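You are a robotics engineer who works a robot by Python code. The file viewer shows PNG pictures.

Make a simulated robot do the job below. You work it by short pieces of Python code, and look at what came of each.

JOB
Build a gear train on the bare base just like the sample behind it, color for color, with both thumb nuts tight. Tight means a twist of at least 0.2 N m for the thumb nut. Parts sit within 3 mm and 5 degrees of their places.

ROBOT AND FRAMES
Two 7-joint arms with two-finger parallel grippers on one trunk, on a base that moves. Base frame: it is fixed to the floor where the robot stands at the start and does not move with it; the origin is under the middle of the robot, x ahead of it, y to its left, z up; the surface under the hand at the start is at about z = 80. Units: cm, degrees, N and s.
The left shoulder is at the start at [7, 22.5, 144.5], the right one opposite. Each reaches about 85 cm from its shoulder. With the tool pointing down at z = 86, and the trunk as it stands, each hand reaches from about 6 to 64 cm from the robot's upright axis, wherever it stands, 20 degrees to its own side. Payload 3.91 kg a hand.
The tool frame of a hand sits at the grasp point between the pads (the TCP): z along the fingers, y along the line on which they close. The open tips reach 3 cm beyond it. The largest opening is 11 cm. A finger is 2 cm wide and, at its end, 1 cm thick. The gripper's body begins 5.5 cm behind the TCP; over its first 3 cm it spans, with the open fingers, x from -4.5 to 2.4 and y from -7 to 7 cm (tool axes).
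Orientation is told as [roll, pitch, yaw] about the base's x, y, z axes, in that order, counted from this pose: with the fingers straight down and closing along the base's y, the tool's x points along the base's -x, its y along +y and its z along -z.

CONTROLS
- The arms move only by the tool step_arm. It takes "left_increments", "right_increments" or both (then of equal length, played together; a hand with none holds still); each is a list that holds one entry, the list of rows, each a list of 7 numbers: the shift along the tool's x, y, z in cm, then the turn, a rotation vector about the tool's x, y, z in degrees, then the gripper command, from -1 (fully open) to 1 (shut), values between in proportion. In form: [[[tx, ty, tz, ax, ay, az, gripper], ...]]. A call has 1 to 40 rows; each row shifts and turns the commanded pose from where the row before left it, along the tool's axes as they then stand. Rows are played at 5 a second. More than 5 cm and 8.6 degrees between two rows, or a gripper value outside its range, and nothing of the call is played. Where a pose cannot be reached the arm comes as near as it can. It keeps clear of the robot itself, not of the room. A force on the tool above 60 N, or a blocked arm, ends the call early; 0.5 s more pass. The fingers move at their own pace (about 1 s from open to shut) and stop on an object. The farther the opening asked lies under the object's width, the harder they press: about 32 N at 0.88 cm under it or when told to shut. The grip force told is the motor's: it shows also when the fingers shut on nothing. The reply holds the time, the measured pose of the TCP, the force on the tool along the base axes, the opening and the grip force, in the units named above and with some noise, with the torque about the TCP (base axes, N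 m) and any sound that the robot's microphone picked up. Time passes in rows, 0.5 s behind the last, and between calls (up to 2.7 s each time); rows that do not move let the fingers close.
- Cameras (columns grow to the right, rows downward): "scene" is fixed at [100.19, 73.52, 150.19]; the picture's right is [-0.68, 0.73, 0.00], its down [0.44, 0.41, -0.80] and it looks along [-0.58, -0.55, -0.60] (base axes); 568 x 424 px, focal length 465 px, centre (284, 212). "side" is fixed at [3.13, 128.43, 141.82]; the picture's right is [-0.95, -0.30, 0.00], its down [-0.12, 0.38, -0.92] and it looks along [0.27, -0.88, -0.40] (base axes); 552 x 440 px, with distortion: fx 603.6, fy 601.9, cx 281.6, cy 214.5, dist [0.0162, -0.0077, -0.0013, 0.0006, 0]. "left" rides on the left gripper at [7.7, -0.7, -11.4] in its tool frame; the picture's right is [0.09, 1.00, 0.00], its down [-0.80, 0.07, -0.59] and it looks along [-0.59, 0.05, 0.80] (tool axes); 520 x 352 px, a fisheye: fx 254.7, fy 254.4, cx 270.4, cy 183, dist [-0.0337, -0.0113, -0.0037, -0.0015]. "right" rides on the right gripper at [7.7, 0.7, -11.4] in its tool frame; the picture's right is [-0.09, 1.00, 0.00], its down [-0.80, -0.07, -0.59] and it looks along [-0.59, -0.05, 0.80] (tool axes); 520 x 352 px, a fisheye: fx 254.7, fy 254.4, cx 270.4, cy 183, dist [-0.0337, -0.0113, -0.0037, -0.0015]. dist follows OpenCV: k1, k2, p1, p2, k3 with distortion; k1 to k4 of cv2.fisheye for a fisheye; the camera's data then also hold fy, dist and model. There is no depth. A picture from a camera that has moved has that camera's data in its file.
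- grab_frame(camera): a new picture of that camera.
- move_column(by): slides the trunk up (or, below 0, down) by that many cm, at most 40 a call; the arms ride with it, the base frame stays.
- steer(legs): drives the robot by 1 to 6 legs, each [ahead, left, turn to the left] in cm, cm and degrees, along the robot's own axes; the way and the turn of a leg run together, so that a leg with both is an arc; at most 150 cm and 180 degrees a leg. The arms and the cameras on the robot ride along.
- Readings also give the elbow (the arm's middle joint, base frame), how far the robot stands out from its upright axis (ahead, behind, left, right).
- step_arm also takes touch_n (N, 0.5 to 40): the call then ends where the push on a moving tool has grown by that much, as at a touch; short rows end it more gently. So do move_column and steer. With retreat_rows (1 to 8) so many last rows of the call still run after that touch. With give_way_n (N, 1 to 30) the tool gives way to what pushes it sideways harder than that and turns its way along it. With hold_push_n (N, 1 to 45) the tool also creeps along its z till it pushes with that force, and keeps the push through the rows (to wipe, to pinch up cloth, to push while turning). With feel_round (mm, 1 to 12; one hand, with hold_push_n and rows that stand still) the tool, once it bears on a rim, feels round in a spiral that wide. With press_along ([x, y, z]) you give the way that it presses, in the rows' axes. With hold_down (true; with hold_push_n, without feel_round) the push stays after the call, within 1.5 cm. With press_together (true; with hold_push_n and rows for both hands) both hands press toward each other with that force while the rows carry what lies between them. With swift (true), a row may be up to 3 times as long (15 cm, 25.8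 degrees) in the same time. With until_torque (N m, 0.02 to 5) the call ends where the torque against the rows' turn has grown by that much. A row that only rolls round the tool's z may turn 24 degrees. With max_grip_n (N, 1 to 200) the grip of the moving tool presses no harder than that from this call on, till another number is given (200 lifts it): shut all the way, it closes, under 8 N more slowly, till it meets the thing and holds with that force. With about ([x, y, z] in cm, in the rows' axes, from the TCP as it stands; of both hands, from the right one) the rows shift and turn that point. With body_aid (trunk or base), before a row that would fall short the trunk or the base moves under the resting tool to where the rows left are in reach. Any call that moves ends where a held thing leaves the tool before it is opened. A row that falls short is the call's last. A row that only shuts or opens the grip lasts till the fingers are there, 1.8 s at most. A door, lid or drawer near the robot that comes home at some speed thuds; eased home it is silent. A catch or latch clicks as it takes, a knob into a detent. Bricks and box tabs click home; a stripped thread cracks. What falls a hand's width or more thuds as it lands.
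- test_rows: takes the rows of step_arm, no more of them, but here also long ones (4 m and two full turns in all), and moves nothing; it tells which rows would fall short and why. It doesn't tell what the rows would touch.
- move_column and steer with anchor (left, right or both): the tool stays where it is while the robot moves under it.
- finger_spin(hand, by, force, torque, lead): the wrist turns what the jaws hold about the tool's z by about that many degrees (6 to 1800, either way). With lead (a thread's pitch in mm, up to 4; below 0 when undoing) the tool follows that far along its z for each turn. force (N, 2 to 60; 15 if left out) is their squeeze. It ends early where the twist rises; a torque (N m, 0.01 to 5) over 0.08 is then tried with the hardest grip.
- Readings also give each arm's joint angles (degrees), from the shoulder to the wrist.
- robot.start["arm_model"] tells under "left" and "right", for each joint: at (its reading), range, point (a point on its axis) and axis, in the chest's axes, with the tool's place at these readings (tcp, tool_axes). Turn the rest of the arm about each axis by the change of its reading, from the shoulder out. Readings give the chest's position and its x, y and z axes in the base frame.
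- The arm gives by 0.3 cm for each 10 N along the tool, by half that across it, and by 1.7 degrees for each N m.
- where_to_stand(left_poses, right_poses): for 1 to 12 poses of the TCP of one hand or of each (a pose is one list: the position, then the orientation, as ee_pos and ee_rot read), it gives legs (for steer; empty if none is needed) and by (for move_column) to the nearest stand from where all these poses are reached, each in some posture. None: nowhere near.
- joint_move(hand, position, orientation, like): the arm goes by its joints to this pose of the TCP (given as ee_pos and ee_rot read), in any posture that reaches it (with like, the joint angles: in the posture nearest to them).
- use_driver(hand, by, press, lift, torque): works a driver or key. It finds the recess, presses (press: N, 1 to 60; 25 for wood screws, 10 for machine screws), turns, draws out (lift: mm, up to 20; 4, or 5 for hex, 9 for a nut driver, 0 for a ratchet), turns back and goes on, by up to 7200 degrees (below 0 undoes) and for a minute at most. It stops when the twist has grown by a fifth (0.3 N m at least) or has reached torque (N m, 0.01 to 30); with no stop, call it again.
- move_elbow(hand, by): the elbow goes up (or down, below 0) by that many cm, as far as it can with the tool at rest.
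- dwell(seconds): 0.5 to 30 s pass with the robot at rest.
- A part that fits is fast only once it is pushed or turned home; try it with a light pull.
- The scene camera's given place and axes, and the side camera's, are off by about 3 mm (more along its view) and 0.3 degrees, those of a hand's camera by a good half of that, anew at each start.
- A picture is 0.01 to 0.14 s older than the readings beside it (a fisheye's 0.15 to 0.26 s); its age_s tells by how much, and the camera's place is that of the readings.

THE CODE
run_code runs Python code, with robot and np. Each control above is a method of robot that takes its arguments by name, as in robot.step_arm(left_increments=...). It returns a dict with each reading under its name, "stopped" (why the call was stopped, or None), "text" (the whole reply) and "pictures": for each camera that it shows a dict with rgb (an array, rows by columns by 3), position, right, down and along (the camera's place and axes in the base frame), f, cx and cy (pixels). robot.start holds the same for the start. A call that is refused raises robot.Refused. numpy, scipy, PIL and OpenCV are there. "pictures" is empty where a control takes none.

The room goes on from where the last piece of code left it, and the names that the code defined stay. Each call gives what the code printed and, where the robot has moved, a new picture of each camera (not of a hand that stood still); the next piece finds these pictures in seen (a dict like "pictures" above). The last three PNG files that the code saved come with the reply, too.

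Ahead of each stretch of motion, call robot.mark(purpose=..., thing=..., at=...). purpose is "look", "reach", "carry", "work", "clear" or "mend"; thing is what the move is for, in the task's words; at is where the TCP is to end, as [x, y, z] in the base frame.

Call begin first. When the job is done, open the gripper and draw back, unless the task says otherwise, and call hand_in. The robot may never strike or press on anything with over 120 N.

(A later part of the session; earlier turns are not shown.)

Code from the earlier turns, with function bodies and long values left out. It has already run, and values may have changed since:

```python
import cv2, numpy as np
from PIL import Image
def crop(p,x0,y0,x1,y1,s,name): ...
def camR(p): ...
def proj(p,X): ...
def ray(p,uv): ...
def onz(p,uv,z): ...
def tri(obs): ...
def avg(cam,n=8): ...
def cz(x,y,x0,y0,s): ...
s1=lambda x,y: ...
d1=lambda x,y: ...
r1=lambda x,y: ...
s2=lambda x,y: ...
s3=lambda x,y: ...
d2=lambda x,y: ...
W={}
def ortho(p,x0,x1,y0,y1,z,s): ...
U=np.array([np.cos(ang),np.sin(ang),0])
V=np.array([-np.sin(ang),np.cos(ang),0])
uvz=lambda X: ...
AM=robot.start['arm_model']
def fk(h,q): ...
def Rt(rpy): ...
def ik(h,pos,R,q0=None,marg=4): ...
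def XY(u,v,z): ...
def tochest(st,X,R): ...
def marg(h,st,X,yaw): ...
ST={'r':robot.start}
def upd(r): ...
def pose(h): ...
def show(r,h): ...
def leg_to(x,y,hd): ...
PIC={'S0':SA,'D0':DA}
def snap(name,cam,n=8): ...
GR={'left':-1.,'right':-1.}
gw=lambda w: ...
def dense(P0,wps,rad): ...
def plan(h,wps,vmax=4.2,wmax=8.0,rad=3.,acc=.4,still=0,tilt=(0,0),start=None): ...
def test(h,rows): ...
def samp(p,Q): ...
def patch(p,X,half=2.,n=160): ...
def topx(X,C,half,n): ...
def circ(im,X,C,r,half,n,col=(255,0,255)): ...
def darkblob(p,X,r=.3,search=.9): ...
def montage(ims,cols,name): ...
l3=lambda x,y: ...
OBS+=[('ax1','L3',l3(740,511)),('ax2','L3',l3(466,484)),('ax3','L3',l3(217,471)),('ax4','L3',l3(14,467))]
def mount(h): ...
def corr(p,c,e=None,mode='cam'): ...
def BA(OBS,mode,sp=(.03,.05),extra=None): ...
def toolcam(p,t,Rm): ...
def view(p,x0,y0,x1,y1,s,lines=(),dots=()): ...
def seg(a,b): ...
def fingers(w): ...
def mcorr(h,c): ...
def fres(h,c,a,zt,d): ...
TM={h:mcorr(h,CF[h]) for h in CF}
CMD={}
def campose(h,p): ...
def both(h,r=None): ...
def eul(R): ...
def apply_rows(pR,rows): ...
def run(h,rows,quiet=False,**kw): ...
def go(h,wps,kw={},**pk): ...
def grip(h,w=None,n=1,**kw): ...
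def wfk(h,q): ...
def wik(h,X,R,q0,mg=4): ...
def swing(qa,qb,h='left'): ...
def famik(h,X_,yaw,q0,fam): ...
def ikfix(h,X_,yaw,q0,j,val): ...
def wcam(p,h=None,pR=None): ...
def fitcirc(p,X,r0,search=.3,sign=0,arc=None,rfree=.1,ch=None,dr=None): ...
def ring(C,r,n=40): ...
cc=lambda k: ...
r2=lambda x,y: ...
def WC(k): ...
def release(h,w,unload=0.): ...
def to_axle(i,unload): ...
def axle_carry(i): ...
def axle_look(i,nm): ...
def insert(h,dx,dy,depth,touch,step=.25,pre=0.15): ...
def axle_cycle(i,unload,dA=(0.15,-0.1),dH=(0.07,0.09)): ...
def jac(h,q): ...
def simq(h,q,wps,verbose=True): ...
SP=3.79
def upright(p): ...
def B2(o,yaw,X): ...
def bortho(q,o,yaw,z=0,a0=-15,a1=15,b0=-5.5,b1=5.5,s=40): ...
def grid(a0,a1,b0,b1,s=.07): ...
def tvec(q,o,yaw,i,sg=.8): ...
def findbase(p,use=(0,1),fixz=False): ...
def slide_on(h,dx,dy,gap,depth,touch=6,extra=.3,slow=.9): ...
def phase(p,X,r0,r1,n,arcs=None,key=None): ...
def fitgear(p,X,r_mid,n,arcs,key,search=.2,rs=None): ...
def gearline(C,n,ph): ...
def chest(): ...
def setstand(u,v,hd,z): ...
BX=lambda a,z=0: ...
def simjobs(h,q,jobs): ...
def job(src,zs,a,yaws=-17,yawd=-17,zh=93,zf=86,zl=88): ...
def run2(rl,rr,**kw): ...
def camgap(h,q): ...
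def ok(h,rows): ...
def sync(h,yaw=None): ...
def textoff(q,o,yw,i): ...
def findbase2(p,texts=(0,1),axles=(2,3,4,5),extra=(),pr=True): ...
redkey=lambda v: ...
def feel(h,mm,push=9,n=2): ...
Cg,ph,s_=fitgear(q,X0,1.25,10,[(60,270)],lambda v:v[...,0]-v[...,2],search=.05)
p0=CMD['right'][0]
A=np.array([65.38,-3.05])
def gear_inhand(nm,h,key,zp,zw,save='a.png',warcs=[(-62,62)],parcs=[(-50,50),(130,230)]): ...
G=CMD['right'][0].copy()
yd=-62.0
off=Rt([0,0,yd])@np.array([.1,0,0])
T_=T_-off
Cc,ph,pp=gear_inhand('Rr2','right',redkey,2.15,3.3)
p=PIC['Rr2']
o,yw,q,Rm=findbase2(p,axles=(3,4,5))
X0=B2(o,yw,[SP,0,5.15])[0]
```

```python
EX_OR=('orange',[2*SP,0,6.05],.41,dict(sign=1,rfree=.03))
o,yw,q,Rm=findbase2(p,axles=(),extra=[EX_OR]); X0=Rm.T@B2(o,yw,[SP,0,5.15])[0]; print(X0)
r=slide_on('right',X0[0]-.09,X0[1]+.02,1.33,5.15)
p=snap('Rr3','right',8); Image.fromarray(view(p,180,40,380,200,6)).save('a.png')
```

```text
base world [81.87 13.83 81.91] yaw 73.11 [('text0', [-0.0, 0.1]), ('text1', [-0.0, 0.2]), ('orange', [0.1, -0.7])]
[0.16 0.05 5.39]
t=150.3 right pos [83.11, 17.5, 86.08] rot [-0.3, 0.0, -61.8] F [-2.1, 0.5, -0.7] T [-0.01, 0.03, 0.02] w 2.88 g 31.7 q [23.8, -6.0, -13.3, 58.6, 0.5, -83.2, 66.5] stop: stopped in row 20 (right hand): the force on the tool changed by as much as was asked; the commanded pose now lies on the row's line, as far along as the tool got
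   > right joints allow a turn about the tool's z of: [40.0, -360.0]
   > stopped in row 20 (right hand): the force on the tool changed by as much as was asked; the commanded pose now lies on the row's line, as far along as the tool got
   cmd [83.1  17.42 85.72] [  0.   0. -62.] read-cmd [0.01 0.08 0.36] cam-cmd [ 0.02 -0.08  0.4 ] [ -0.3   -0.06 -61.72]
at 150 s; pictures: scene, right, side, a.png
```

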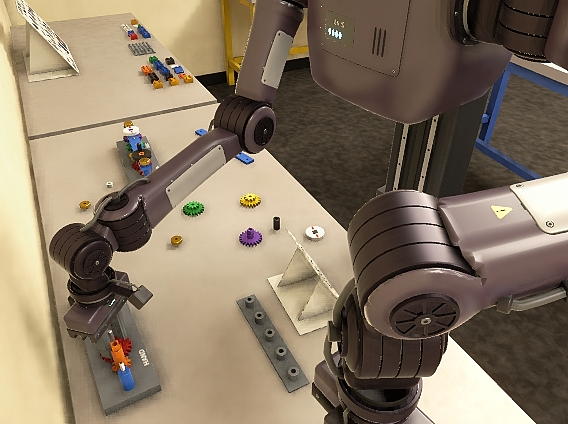

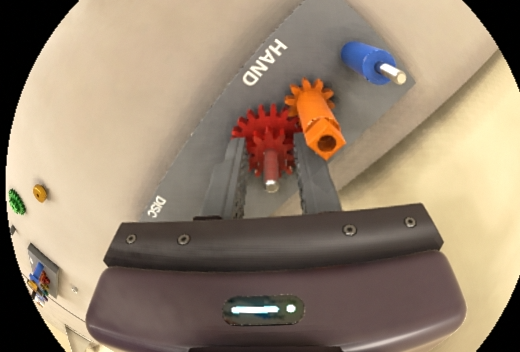

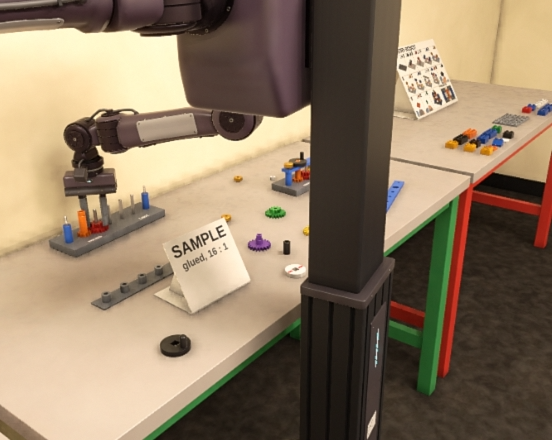

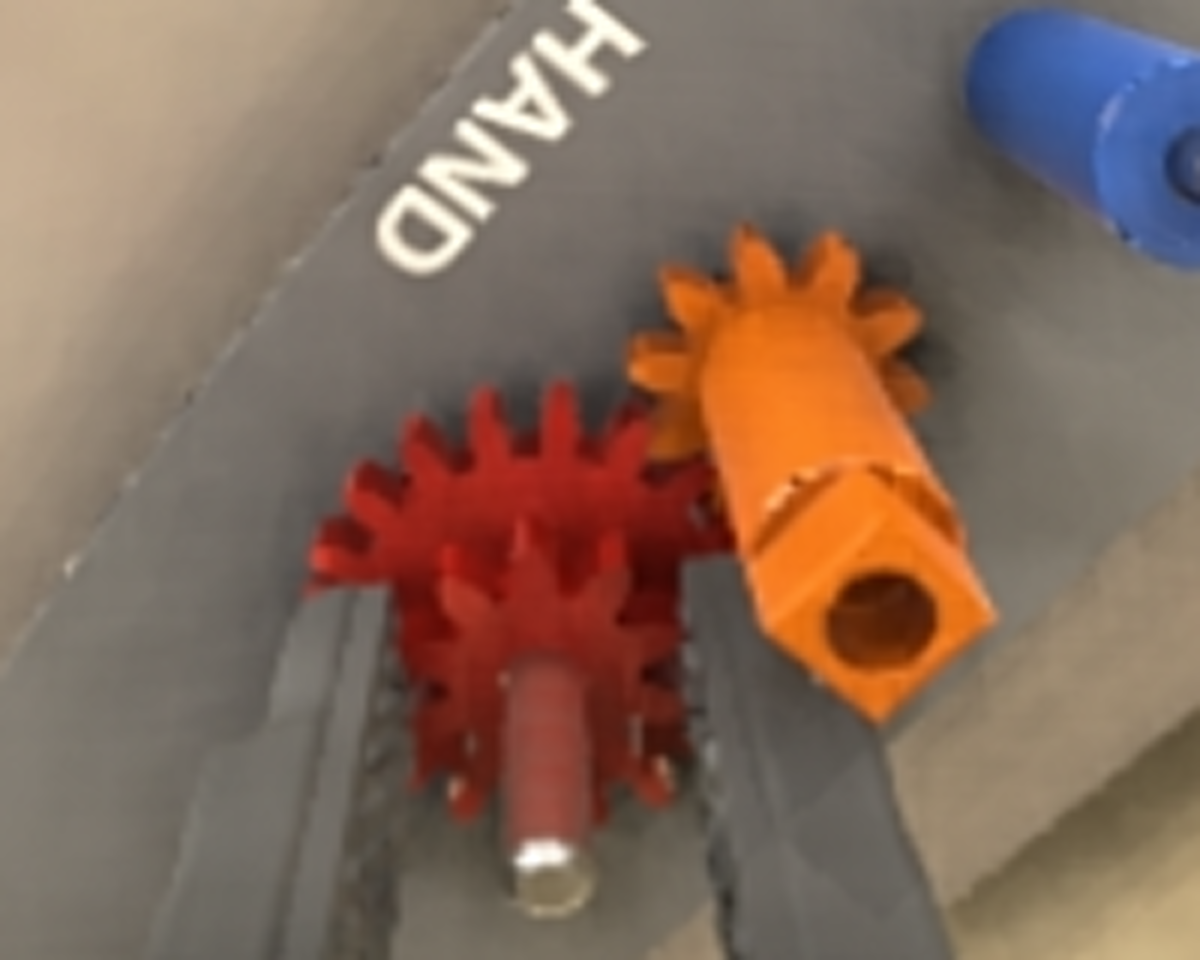

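```python
for f,k,uv in OBS:
    if f=='white sp' and k[0]=='R': print(k,onz(WC(k),uv,81.05))
for k in('Rp1','Rp4'):
    print(k,fitcirc(WC(k),np.array([55.8,-32.5,81.05]),.62,search=.8,sign=-1,rfree=.15))
def leave(h,thing,w,z=92.):
    p0=CMD[h][0]; robot.mark(purpose='clear',thing=thing,at=[float(p0[0]),float(p0[1]),z]); release(h,w); return CMD[h][0].copy(),eul(CMD[h][1])[2]
p0,y0=leave('right','red gear',3.5)
A=np.array([55.8,-32.6])
robot.mark(purpose='reach',thing='white spacer',at=[*A.tolist(),83.45])
r=run('right',ok('right',plan('right',[(p0[0],p0[1],94,y0,3.5),(*A,93,-62,3.6),(*A,83.5,-62,3.6)],start=CMD['right'],vmax=4.4,acc=.25,rad=[3,4],still=3)))
p=snap('Rw1','right',10); qt=toolcam(p,*TM['right'])
Cc,rr_,sc_=fitcirc(qt,[0,0,2.4],.41,search=.6,sign=1,rfree=.03); C2,r2_,s2_=fitcirc(qt,Cc,.7,search=.1,rfree=.1,sign=-1); print(Cc,rr_,C2,r2_)
Image.fromarray(view(qt,225,100,315,190,9,[ring(Cc,rr_),ring(C2,r2_)])).save('a.png')
```

```text
R1 [ 55.73 -32.26  81.05]
R2 [ 55.65 -32.14  81.05]
Rp1 (array([ 55.89, -32.5 ,  81.05]), np.float64(0.7699994210035448), np.float64(7.70052529921354))
Rp4 (array([ 56.16, -31.63,  81.05]), np.float64(0.7699995833977624), np.float64(6.430513446493113))
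t=156.6 right pos [55.95, -32.52, 83.66] rot [-0.3, 0.1, -61.7] F [0.0, -0.1, 0.0] T [0.01, 0.02, 0.02] w 3.47 g 0.1 q [15.7, 24.5, 50.1, 48.5, -11.7, -76.9, 9.6] stop: None
   > right joints allow a turn about the tool's z of: [300.0, -330.0]
   cmd [ 55.8 -32.6  83.5] [  0.   0. -62.] read-cmd [0.15 0.08 0.16] cam-cmd [ 0.1  -0.11  0.2 ] [ -0.31   0.   -61.61]
[ 0.18 -0.01  2.4 ] 0.3963752491887488 [ 0.19 -0.01  2.4 ] 0.775782590698771
at 157 s; pictures: scene, right, side, a.png
```

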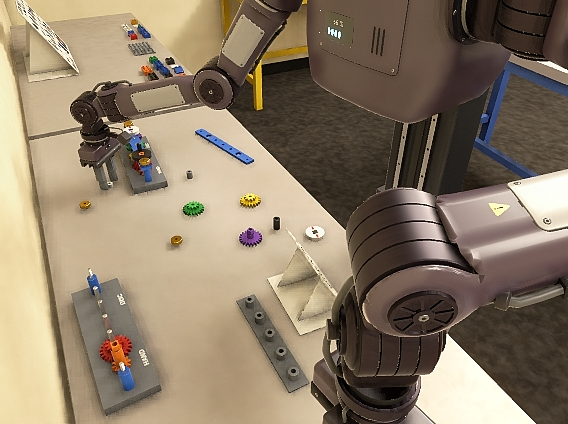

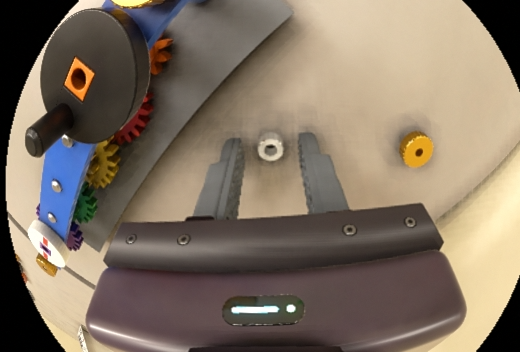

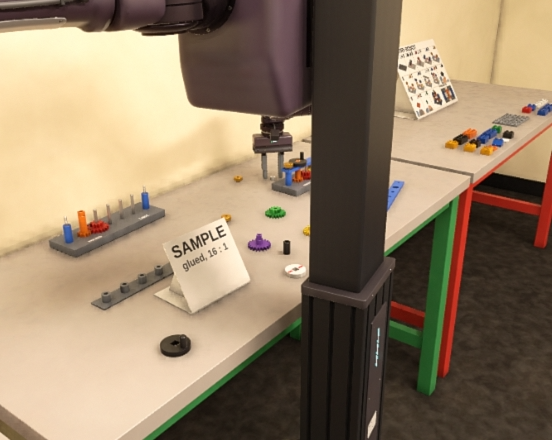

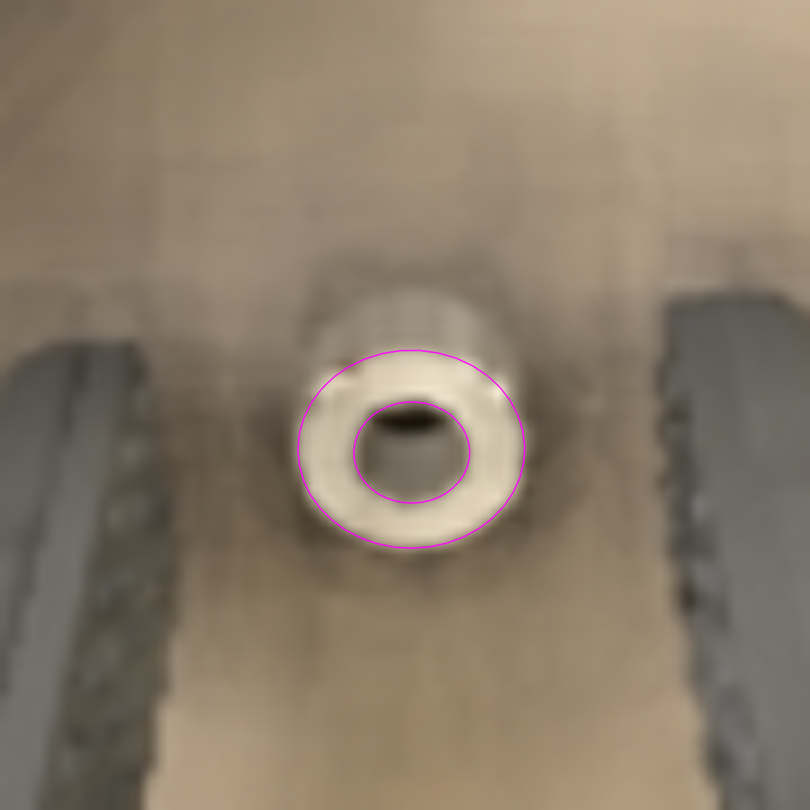

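```python
def blend(h,k=.6):
    m=(pose(h)[0]+both(h)[0])/2; CMD[h]=(CMD[h][0]+k*(m-CMD[h][0]),CMD[h][1])
blend('right',.8)
r=run('right',[[0,0,.22,0,0,0,gw(2.4)],[0,0,0,0,0,0,1.]])
G=CMD['right'][0].copy(); T_=BX(0); yd=-72.0
robot.mark(purpose='carry',thing='white spacer',at=[*T_[:2].tolist(),85.9])
r=run('right',ok('right',plan('right',[(G[0],G[1],92,-62),(*(T_[:2]-V[:2]*9-U[:2]*4),94,yd),(*T_[:2],92.6,yd)],start=CMD['right'],rad=[4,3],vmax=4.2,acc=.25,still=5)))
p=snap('Rw2','right',10); qt=toolcam(p,*TM['right'])
Cc,rr_,sc_=fitcirc(qt,[0,0,2.42],.41,search=.3,sign=1,rfree=.03); C2,r2_,s2_=fitcirc(qt,Cc,.79,search=.1,rfree=.05,sign=-1); print(Cc,rr_,C2,r2_)
o,yw,q,Rm=findbase2(p,axles=(2,3),extra=[EX_OR]); X0=Rm.T@B2(o,yw,[0,0,5.15])[0]; print('axle',X0)
Image.fromarray(view(qt,170,20,370,190,6,[ring(Cc,rr_),ring(C2,r2_),ring(C2+[0,0,1.02],r2_)]+[ring(B2(o,yw,[a*SP,0,5.05])[0],.4)@Rm for a in range(0,2)])).save('a.png')
```

```text
t=157.5 right pos [55.86, -32.65, 83.4] rot [-0.2, -0.2, -61.7] F [0.3, 0.3, -0.5] T [0.01, -0.01, -0.02] w 1.47 g 32.7 q [15.5, 24.2, 50.1, 48.6, -11.7, -76.3, 9.6] stop: None
   > right joints allow a turn about the tool's z of: [300.0, -330.0]
   cmd [ 55.9  -32.61  83.42] [  0.   0. -62.] read-cmd [-0.04 -0.04 -0.02] cam-cmd [-0.13  0.   -0.09] [ -0.22  -0.36 -61.69]
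t=162.8 right pos [81.83, 13.85, 92.53] rot [-0.1, -0.3, -72.1] F [-0.1, 0.1, 1.2] T [0.0, -0.01, 0.0] w 1.47 g 31.6 q [19.6, -3.3, -11.1, 75.1, 4.3, -94.8, 69.9] stop: None
   > right joints allow a turn about the tool's z of: [170.0, -320.0]
   cmd [81.93 13.79 92.6 ] [  0.   0. -72.] read-cmd [-0.1   0.06 -0.07] cam-cmd [-0.16  0.01 -0.11] [ -0.04  -0.46 -72.  ]
[-0.   -0.03  2.42] 0.4065895009885182 [ 0.11 -0.07  2.42] 0.772103083999954
   base world [81.86 13.62 81.93] yaw 72.99 [('text1', [0.1, 0.6]), ('ax2', [-1.2, -1.2]), ('ax3', [0.3, -0.1]), ('orange', [0.0, -0.1])]
axle [-0.18  0.01  5.43]
at 163 s; pictures: scene, right, side, a.png
```

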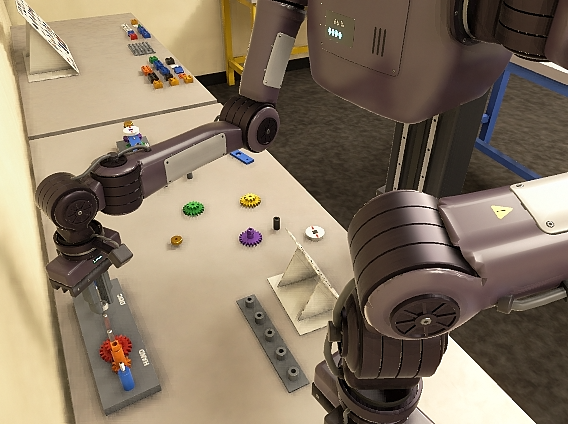

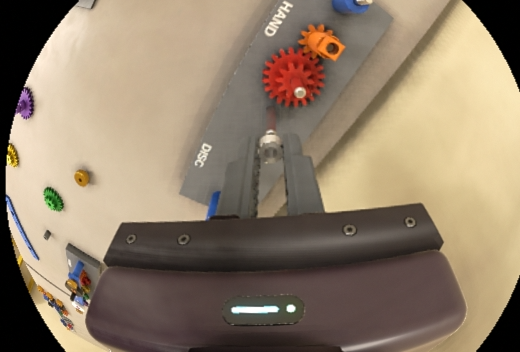

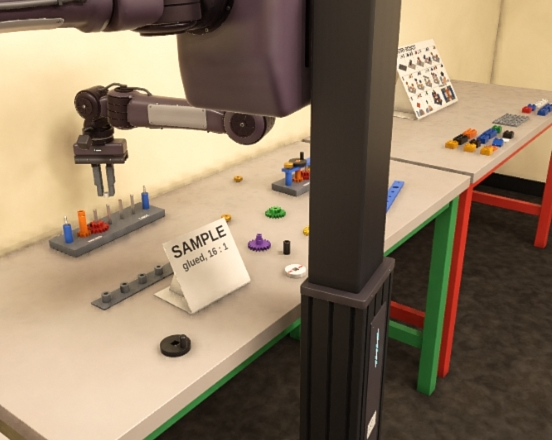

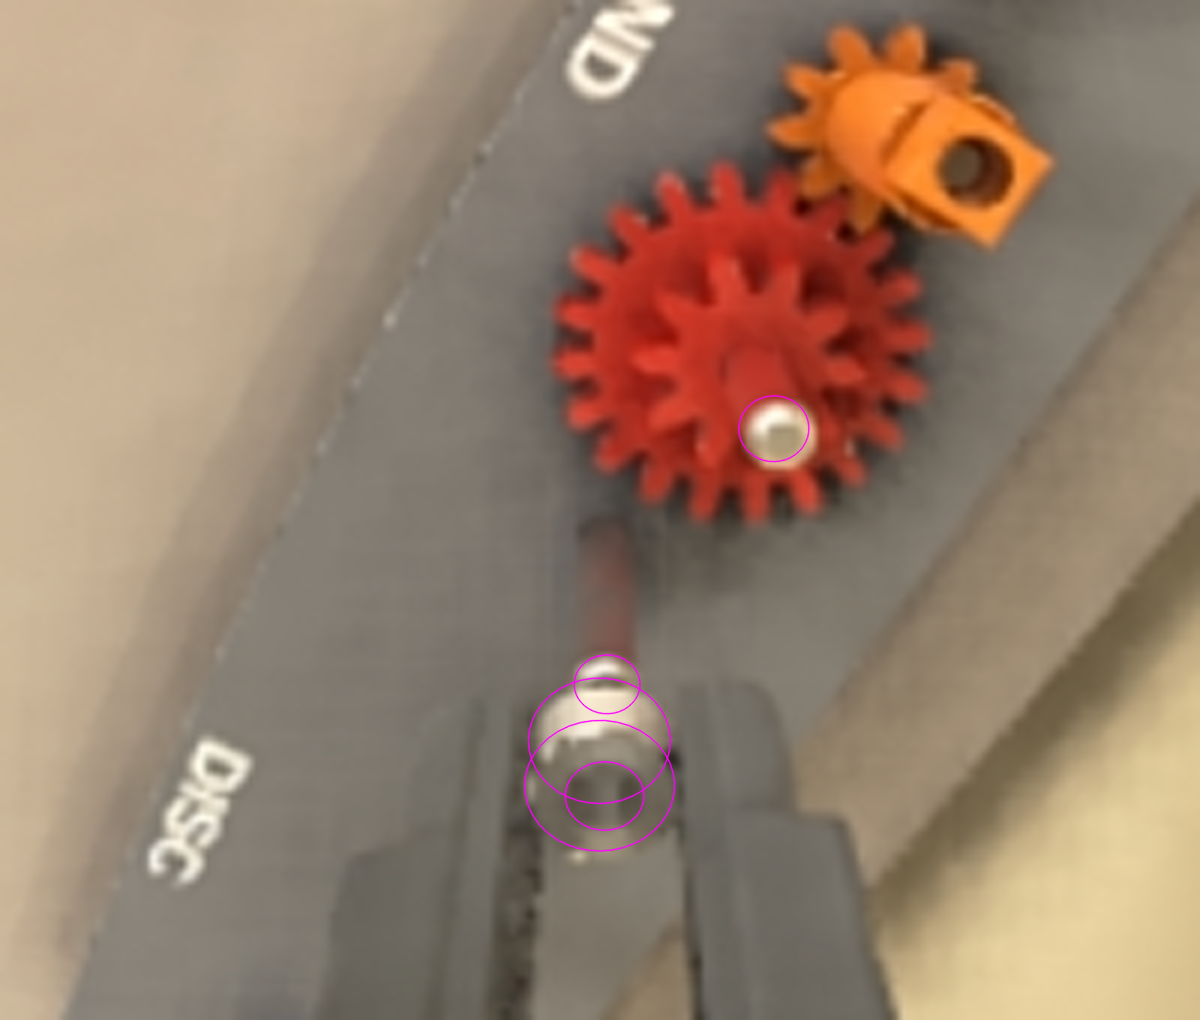

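```python
r=slide_on('right',-.19,.04,2.0,4.62,extra=0)
p=snap('Rw3','right',8); Image.fromarray(view(p,180,40,380,200,6)).save('a.png')
```

```text
t=167.2 right pos [81.87, 13.7, 85.85] rot [-0.1, -0.3, -72.1] F [1.0, 0.7, -0.1] T [0.01, -0.01, 0.0] w 1.47 g 32.0 q [20.7, -4.1, -10.1, 63.0, 4.4, -83.8, 69.1] stop: None
   > right joints allow a turn about the tool's z of: [60.0, -360.0]
   cmd [82.03 13.62 85.98] [  0.   0. -72.] read-cmd [-0.16  0.08 -0.13] cam-cmd [-0.17  0.1  -0.07] [ -0.1   -0.36 -71.86]
at 167 s; pictures: scene, right, side, a.png
```

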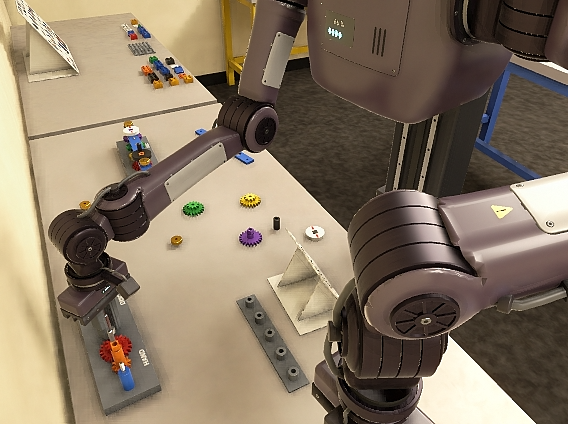

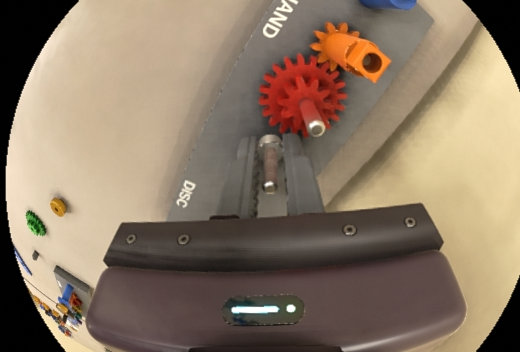

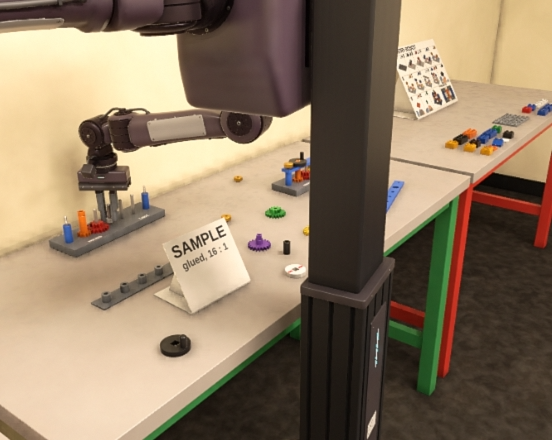

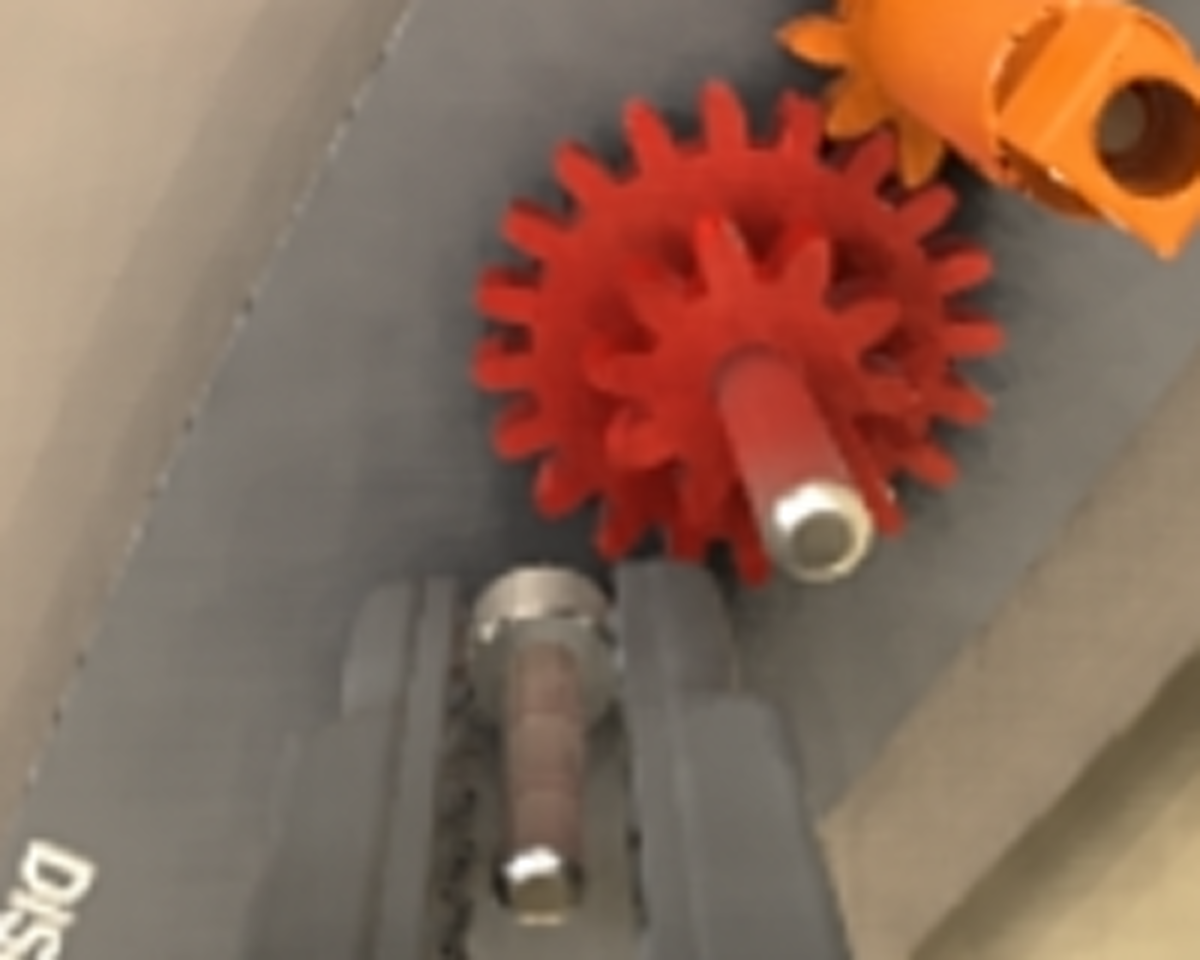

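```python
for f,k,uv in OBS:
    if f in('gray sp','black sp','yellow','green','purple') and k[0]=='R': print(f,k,onz(WC(k),uv,{'gray sp':82.05,'black sp':83.05,'yellow':81.9,'green':81.9,'purple':83.05}[f]))
A=np.array([38.38,-20.25]); blend('right')
rows=plan('right',[(*CMD['right'][0][:2],93,-72,2.1),(*A,91,-62,3.6),(*A,83.95,-62,3.6)],start=CMD['right'],vmax=4.4,acc=.25,rad=[3,4],still=3); ok('right',rows)
p0,y0=leave('right','white spacer',2.1)
robot.mark(purpose='reach',thing='gray spacer',at=[*A.tolist(),83.95])
r=run('right',plan('right',[(*p0[:2],93,-72,2.1),(*A,91,-62,3.6),(*A,83.95,-62,3.6)],start=CMD['right'],vmax=4.4,acc=.25,rad=[3,4],still=3))
def spacer_look(nm,ht,save='a.png'):
    p=snap(nm,'right',10); qt=toolcam(p,*TM['right']); z=(pose('right')[0][2]+both('right')[0][2])/2
    Cc,rr_,sc_=fitcirc(qt,[0,0,z-80-ht],.41,search=.7,sign=1,rfree=.03); C2,r2_,s2_=fitcirc(qt,Cc,.79,search=.1,rfree=.05); print('z',z,Cc,rr_,C2,r2_)
    Image.fromarray(view(qt,225,100,315,190,8,[ring(Cc,rr_),ring(C2,r2_),ring(Cc+[0,0,ht],.8)])).save(save); return Cc
spacer_look('Rg1',2.05)
```

```text
green R0 [46.82 -7.66 81.9 ]
yellow R0 [34.68  0.06 81.9 ]
purple R0 [44.76 10.98 83.05]
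black sp R0 [37.75 12.5  83.05]
gray sp R0 [ 38.27 -20.4   82.05]
right hand would fall short: row 13, 14, 15, 17 (row 13: the arm would meet the robot's body; short by 2.0 cm and 0.0 degrees; another posture of the arm reaches the last pose; with body_aid the robot looks for a place from which the rows are in reach)
Traceback (most recent call last):
  File "code68", line 5, in <module>
    rows=plan('right',[(*CMD['right'][0][:2],93,-72,2.1),(*A,91,-62,3.6),(*A,83.95,-62,3.6)],start=CMD['right'],vmax=4.4,acc=.25,rad=[3,4],still=3); ok('right',rows)
                                                                                                                                                     ~~^^^^^^^^^^^^^^
  File "code55", line 4, in ok
    if 'every row' not in t: print(t); raise RuntimeError('not in reach')
                                       ^^^^^^^^^^^^^^^^^^^^^^^^^^^^^^^^^^
RuntimeError: not in reach
at 167 s; pictures: scene, side
```

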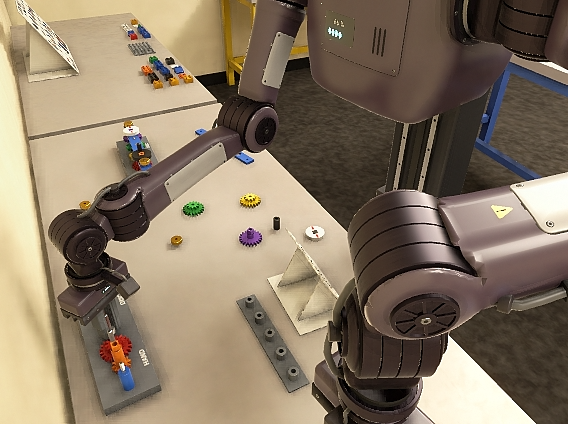

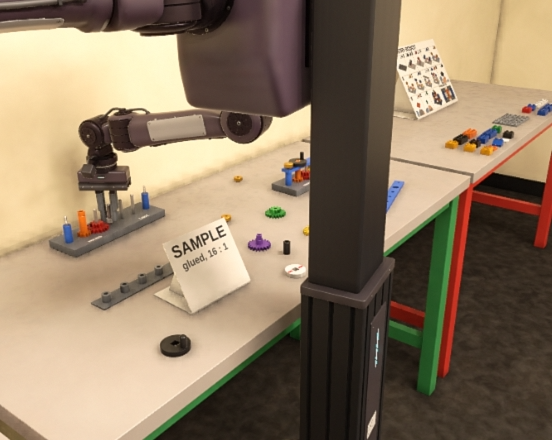

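```python
def probe(h,wps,start=None):
    rows=plan(h,wps,start=start or CMD[h],vmax=4.9,wmax=8.5,acc=1,rad=2); t=test(h,rows[:40]); return 'OK' if 'every' in t else t[t.find('row'):][:110]
p0=CMD['right'][0]
for nm,A,zs in[('gray',[38.3,-20.3],83.95),('yellow',[34.7,.06],84.05),('green',[46.85,-7.66],84.05),('black',[37.8,12.5],84.5),('purple',[44.8,11],84.5)]:
    for y in(-20,-62,-85,-105):
        wp=[(*p0[:2],92,-72),(*(np.array(A)*.6+p0[:2]*.4),89.5,y),(*A,88,y),(*A,zs,y)]
        q=ST['r']['right_joint angles']; s=''
        for w in wp[1:]:
            q=simq('right',q,[w],False); s+=f" q2={q[1]:.0f} q5={q[4]:.0f} q6={q[5]:.0f} gap={camgap('right',q):.1f} |"
        print(nm,y,s,probe('right',wp))
```

```text
gray -20  q2=-11 q5=-36 q6=-94 gap=5.6 | q2=-6 q5=-45 q6=-92 gap=6.7 | q2=-3 q5=-42 q6=-84 gap=7.5 | OK
gray -62  q2=-10 q5=-14 q6=-93 gap=7.6 | q2=-8 q5=-24 q6=-91 gap=5.9 | q2=-6 q5=-22 q6=-85 gap=6.9 | OK
gray -85  q2=-9 q5=-3 q6=-93 gap=9.0 | q2=-8 q5=-12 q6=-91 gap=6.4 | q2=-7 q5=-12 q6=-85 gap=7.3 | OK
gray -105  q2=-7 q5=8 q6=-93 gap=10.3 | q2=-8 q5=-3 q6=-91 gap=7.3 | q2=-8 q5=-2 q6=-85 gap=8.0 | OK
yellow -20  q2=-9 q5=-29 q6=-88 gap=7.1 | q2=-22 q5=-66 q6=-67 gap=9.7 | q2=-17 q5=-48 q6=-62 gap=10.0 | OK
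yellow -62  q2=-6 q5=-6 q6=-88 gap=9.5 | q2=-21 q5=-67 q6=-66 gap=12.2 | q2=-16 q5=-48 q6=-62 gap=12.5 | row 9, 10, 11, 12 (row 9: the arm would meet the robot's body; short by 4.5 cm and 0.0 degrees; another postur
yellow -85  q2=-5 q5=6 q6=-88 gap=10.9 | q2=-22 q5=66 q6=-81 gap=7.4 | q2=-22 q5=69 q6=-84 gap=7.6 | row 8, 9, 10, 11, 12 (row 8: the arm would meet the robot's body; short by 1.2 cm and 0.0 degrees; another pos
yellow -105  q2=-3 q5=17 q6=-88 gap=12.1 | q2=-19 q5=46 q6=-79 gap=8.7 | q2=-12 q5=69 q6=-86 gap=6.8 | row 9, 10, 11, 12 (row 9: the arm would meet the robot's body; short by 3.6 cm and 0.0 degrees; another postur
green -20  q2=-7 q5=-31 q6=-93 gap=6.2 | q2=-19 q5=-40 q6=-88 gap=6.4 | q2=-13 q5=-37 q6=-81 gap=7.3 | OK
green -62  q2=-5 q5=-9 q6=-93 gap=8.9 | q2=-19 q5=-17 q6=-88 gap=7.1 | q2=-17 q5=-16 q6=-82 gap=8.0 | row 10, 11 (row 10: the arm would meet the robot's body; short by 4.4 cm and 0.0 degrees; another posture of t
green -85  q2=-3 q5=3 q6=-93 gap=10.4 | q2=-19 q5=-5 q6=-88 gap=8.2 | q2=-18 q5=-5 q6=-82 gap=8.9 | row 10, 11 (row 10: the arm would meet the robot's body; short by 3.3 cm and 0.0 degrees; another posture of t
green -105  q2=-2 q5=14 q6=-93 gap=11.6 | q2=-18 q5=5 q6=-88 gap=9.3 | q2=-18 q5=5 q6=-82 gap=9.8 | row 10, 11 (row 10: the arm would meet the robot's body; short by 1.8 cm and 0.0 degrees; another posture of t
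black -20  q2=2 q5=-22 q6=-89 gap=8.4 | q2=34 q5=-18 q6=-62 gap=12.8 | q2=35 q5=-13 q6=-59 gap=12.8 | OK
black -62  q2=5 q5=1 q6=-89 gap=10.9 | q2=31 q5=-16 q6=-63 gap=14.9 | q2=29 q5=-10 q6=-60 gap=15.1 | OK
black -85  q2=7 q5=13 q6=-89 gap=12.3 | q2=-23 q5=8 q6=-57 gap=11.8 | q2=-3 q5=4 q6=-61 gap=13.5 | OK
black -105  q2=8 q5=24 q6=-89 gap=13.4 | q2=-23 q5=19 q6=-59 gap=12.2 | q2=-16 q5=10 q6=-60 gap=13.7 | OK
purple -20  q2=-0 q5=-23 q6=-92 gap=7.9 | q2=6 q5=-24 q6=-74 gap=9.9 | q2=11 q5=-20 q6=-70 gap=10.4 | OK
purple -62  q2=3 q5=-0 q6=-91 gap=10.6 | q2=1 q5=-2 q6=-75 gap=11.4 | q2=2 q5=-2 q6=-71 gap=11.8 | OK
purple -85  q2=5 q5=12 q6=-91 gap=12.0 | q2=-1 q5=9 q6=-75 gap=12.4 | q2=-3 q5=8 q6=-71 gap=12.6 | OK
purple -105  q2=6 q5=23 q6=-92 gap=13.2 | q2=-3 q5=19 q6=-75 gap=13.2 | q2=-7 q5=16 q6=-70 gap=13.4 | OK
at 167 s; pictures: scene, side
```

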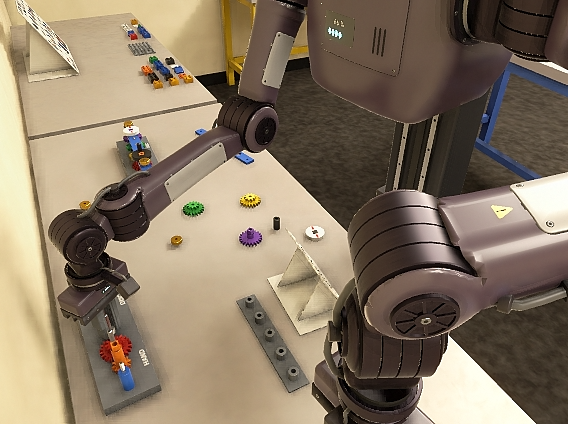

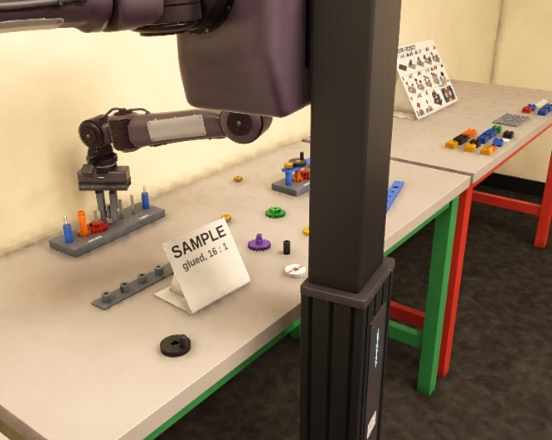

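```python
def simjobs2(h,q,jobs):
    m=np.array(AM[h]['range'])
    for nm,wp in jobs:
        Q=[];G_=[];E_=0;prev=None
        for w in wp:
            w=np.array(w,float)
            for x in ([w] if prev is None else np.linspace(prev,w,4)[1:]):
                q=simq(h,q,[x],False); Q.append(q); G_.append(camgap(h,q)); E_=max(E_,np.linalg.norm(wfk(h,q)[0]-x[:3]))
            prev=w
        Q=np.array(Q); print(f"  {nm:7s} min",Q.min(0).round().astype(int),'max',Q.max(0).round().astype(int),'gap',round(min(G_),1),'err',round(E_,1))
    return q
W['black sp']=np.array([37.8,12.5,83]);W['gray sp']=np.array([38.3,-20.3,82])
jobs=[('gray',job('gray sp',84,-SP,-62,-62)),('black',job('black sp',84.5,-2*SP,-62,-62)),('yellow',job('yellow',84,0,-50,-62)),('green',job('green',84,-SP,-50,-62)),('purple',job('purple',85,-2*SP,-50,-62)),('bridge',job('bridge',83.2,0,-95,-107,93,89.3)),('nutR',job('nutR',83.5,-11.8,-62,-62,zf=90)),('nutL',job('nutL',83.5,11.8,-62,-62,zf=90))]
X_=np.r_[p0[:2],92]; qb=simq('right',ST['r']['right_joint angles'],[(*X_,-72)],False); e0=wfk('right',qb)[2][3]
for q2 in(6,14):
    q,e=ikfix('right',X_,-72,qb,1,q2); print(np.round(q),e,'elbow shift',wfk('right',q)[2][3]-e0); simjobs2('right',q,jobs)
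```

```text
[ 38.   6. -17.  52. -82. -75. 154.] 0.09613366367201347 elbow shift [ 6.64 -5.99  4.9 ]
  gray    min [ -11  -12   -9   56  -83 -103   46] max [ 27   6  89 101 -50 -77 110] gap 6.5 err 0.0
  black   min [ -55  -13  -22   58  -83 -103  103] max [ 25  51  22 131 -17 -58 125] gap 12.8 err 0.0
  yellow  min [ -52  -16  -11   56  -70 -100   56] max [ 27   2  43 123 -40 -58 102] gap 11.3 err 0.0
  green   min [ -21  -15   -7   59  -79 -100   53] max [ 25   4  64 107 -43 -76 101] gap 7.7 err 0.0
  purple  min [ -44  -12   -6   59  -78 -102   98] max [ 24  29  21 125 -44 -65 110] gap 12.5 err 0.0
  bridge  min [ -14  -15   -6   63  -68 -100   44] max [ 25  15 107 107 -41 -75 144] gap 8.1 err 0.0
  nutR    min [ 22   1   7  28 -80 -97  63] max [ 28  37  25  66 -48 -59 114] gap 13.2 err 0.0
  nutL    min [-14  -9 -21  44 -83 -99  97] max [ 39  11  38 101 -45 -75 120] gap 11.9 err 0.0
[ 49.  15. -46.  51. -82. -48. 169.] 0.37926588070725836 elbow shift [  9.12 -10.1    8.96]
  gray    min [-22  20 -65  47 -83 -36 144] max [ 55 102 -31 105 -14   2 167] gap 16.0 err 0.0
  black   min [-40  24 -62  50 -84 -58 135] max [ 54  64 -22 131 -19 -31 169] gap 17.4 err 1.7
  yellow  min [ -9  13 -73  43 -84 -43 135] max [ 58  94 -47 127 -10 -31 171] gap 17.3 err 0.8
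  green   min [ 10  20 -66  47 -82 -34 141] max [ 55  88 -57 112 -36 -19 168] gap 17.1 err 0.0
  purple  min [-13  24 -62  50 -84 -53 147] max [ 54  62 -42 125 -47 -30 171] gap 17.7 err 0.3
  bridge  min [-65  -3 -10  56 -84 -93 108] max [ 31  40  51 106 -57 -12 171] gap 16.4 err 2.9
  nutR    min [ 23   1   6  24 -82 -97  69] max [ 31  41  24  65 -52 -53 117] gap 13.6 err 0.0
  nutL    min [-14  -9 -21  44 -83 -99  97] max [ 39  11  38 101 -45 -75 120] gap 11.9 err 0.0
at 167 s; pictures: none, as the robot has not moved
```

```python
def fetch(h,thing_left,w_rel,thing,A,zs,yaw,w,zup=92.3,zmid=89.5,zpre=88,f=.6,vmax=4.4,still=3):
    A=np.array(A,float); p0=CMD[h][0]; y0=eul(CMD[h][1])[2]
    wp=[(*p0[:2],zup,y0,w_rel),(*(A*f+p0[:2]*(1-f)),zmid,yaw,w),(*A,zpre,yaw,w),(*A,zs,yaw,w)]
    ok(h,plan(h,wp,start=CMD[h],vmax=vmax,acc=.25,rad=[2.5,5,2]))
    leave(h,thing_left,w_rel)
    robot.mark(purpose='reach',thing=thing,at=[*A.tolist(),zs])
    r=run(h,plan(h,wp,start=CMD[h],vmax=vmax,acc=.25,rad=[2.5,5,2],still=still)); return r
def spacer_look(nm,ht,save='a.png'):
    p=snap(nm,'right',10); qt=toolcam(p,*TM['right']); z=(pose('right')[0][2]+both('right')[0][2])/2
    Cc,rr_,sc_=fitcirc(qt,[0,0,z-80-ht],.41,search=.7,sign=1,rfree=.03); C2,r2_,s2_=fitcirc(qt,Cc,.79,search=.1,rfree=.05); print('z',z,Cc,rr_,C2,r2_)
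    Image.fromarray(view(qt,225,100,315,190,8,[ring(Cc,rr_),ring(C2,r2_),ring(Cc+[0,0,ht],.8)])).save(save); return Cc
r=fetch('right','white spacer',2.1,'gray spacer',[38.33,-20.3],83.95,-78,3.6)
spacer_look('Rg1',2.05)
```

```text
t=172.8 right pos [38.17, -20.45, 83.98] rot [-0.2, -0.3, -77.8] F [0.1, -0.6, 0.3] T [0.02, -0.03, 0.01] w 3.61 g 0.0 q [-1.9, -7.5, 71.3, 92.8, 6.9, -84.9, -9.9] stop: None
   > right joints allow a turn about the tool's z of: [320.0, -310.0]
   cmd [ 38.33 -20.3   83.95] [  0.   0. -78.] read-cmd [-0.16 -0.15  0.03] cam-cmd [-0.1  -0.15 -0.05] [ -0.18  -0.22 -77.86]
z 83.93763630671464 [-0.06  0.06  1.89] 0.3918879454501375 [-0.    0.05  1.89] 0.7932592967169161
at 173 s; pictures: scene, right, side, a.png
```

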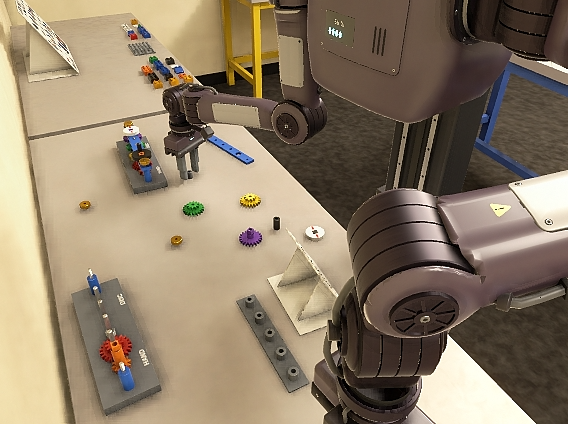

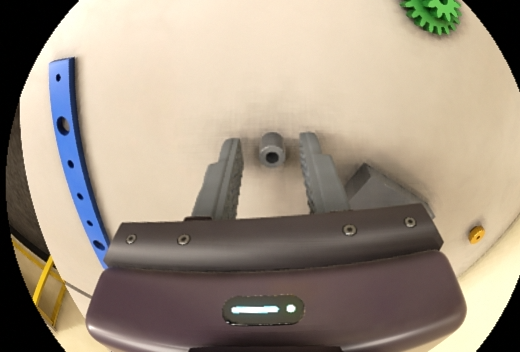

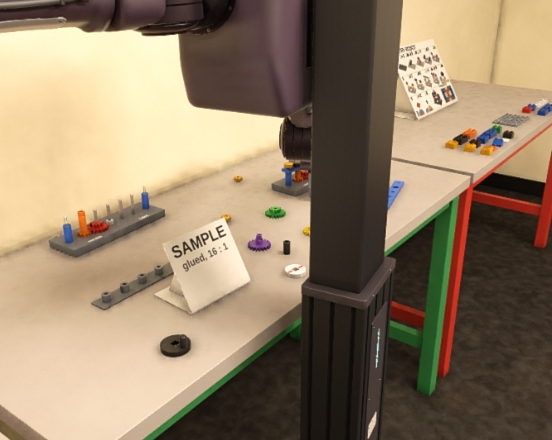

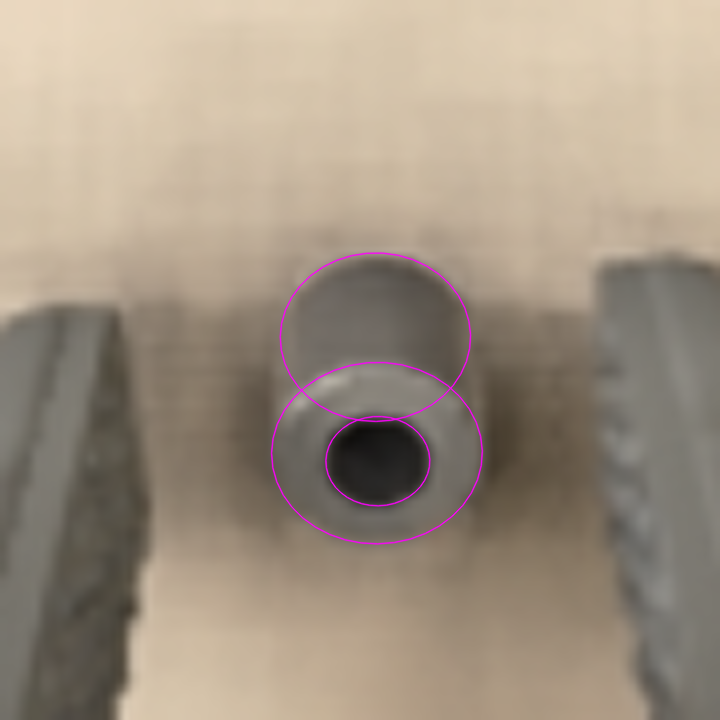

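```python
def carry(h,thing,T_,zh,yd,zend,zlift=88,zmid=None,ymid=None,vmax=4.2,back=7,still=5):
    G=CMD[h][0].copy(); y0=eul(CMD[h][1])[2]; d=(G-T_)[:2]; d/=np.linalg.norm(d)
    wp=[(*G[:2],zlift,y0),(*(T_[:2]+d*back),zmid or zh+.7,yd if ymid is None else ymid),(*T_[:2],zh,yd)]
    rows=ok(h,plan(h,wp,start=CMD[h],rad=[2.5,3],vmax=vmax,acc=.25,still=still))
    robot.mark(purpose='carry',thing=thing,at=[*T_[:2].tolist(),zend])
    return run(h,rows)
r=grip('right'); blend('right')
r=carry('right','gray spacer',BX(-SP),93.3,-62,85.95)
p=snap('Rg2','right',10); qt=toolcam(p,*TM['right'])
Cc,rr_,sc_=fitcirc(qt,[0,0,1.9],.41,search=.3,sign=1,rfree=.03); C2,r2_,s2_=fitcirc(qt,Cc,.79,search=.1,rfree=.03); print(Cc,rr_,C2,r2_)
o,yw,q,Rm=findbase2(p,axles=(2,3),extra=[EX_OR]); X0=Rm.T@B2(o,yw,[-SP,0,5.15])[0]; print('axle',X0)
Image.fromarray(view(qt,170,20,370,190,6,[ring(Cc,rr_),ring(C2,r2_),ring(Cc+[0,0,2.05],.8)]+[ring(B2(o,yw,[a*SP,0,5.05])[0],.4)@Rm for a in range(-1,2)])).save('a.png')
```

```text
t=173.6 right pos [38.13, -20.44, 83.97] rot [-0.2, -0.3, -77.8] F [-0.5, -0.4, 0.6] T [-0.01, 0.01, -0.01] w 1.51 g 32.5 q [-2.0, -7.5, 71.3, 92.9, 7.0, -84.8, -9.9] stop: None
   > right joints allow a turn about the tool's z of: [320.0, -310.0]
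   cmd [ 38.33 -20.3   83.95] [  0.   0. -78.] read-cmd [-0.2  -0.14  0.02] cam-cmd [-0.14 -0.13 -0.06] [ -0.25  -0.23 -77.85]
t=178.1 right pos [81.02, 10.2, 93.37] rot [-0.2, -0.1, -62.2] F [1.3, -0.3, -0.2] T [-0.01, -0.03, 0.0] w 1.5 g 31.6 q [19.0, -1.1, -10.2, 77.7, 17.5, -96.8, 45.4] stop: None
   > right joints allow a turn about the tool's z of: [180.0, -50.0]
   cmd [80.83 10.16 93.3 ] [  0.   0. -62.] read-cmd [0.19 0.04 0.07] cam-cmd [ 0.06 -0.05  0.07] [ -0.21  -0.19 -62.24]
[-0.07 -0.03  1.9 ] 0.39129796667718264 [-0.   -0.02  1.9 ] 0.7940643172170492
   base world [81.94 13.78 82.02] yaw 72.85 [('text1', [0.2, 0.3]), ('ax2', [-0.7, -1.2]), ('ax3', [0.1, -0.6]), ('orange', [-0.1, 0.0])]
axle [ 0.08 -0.1   6.2 ]
at 178 s; pictures: scene, right, side, a.png
```

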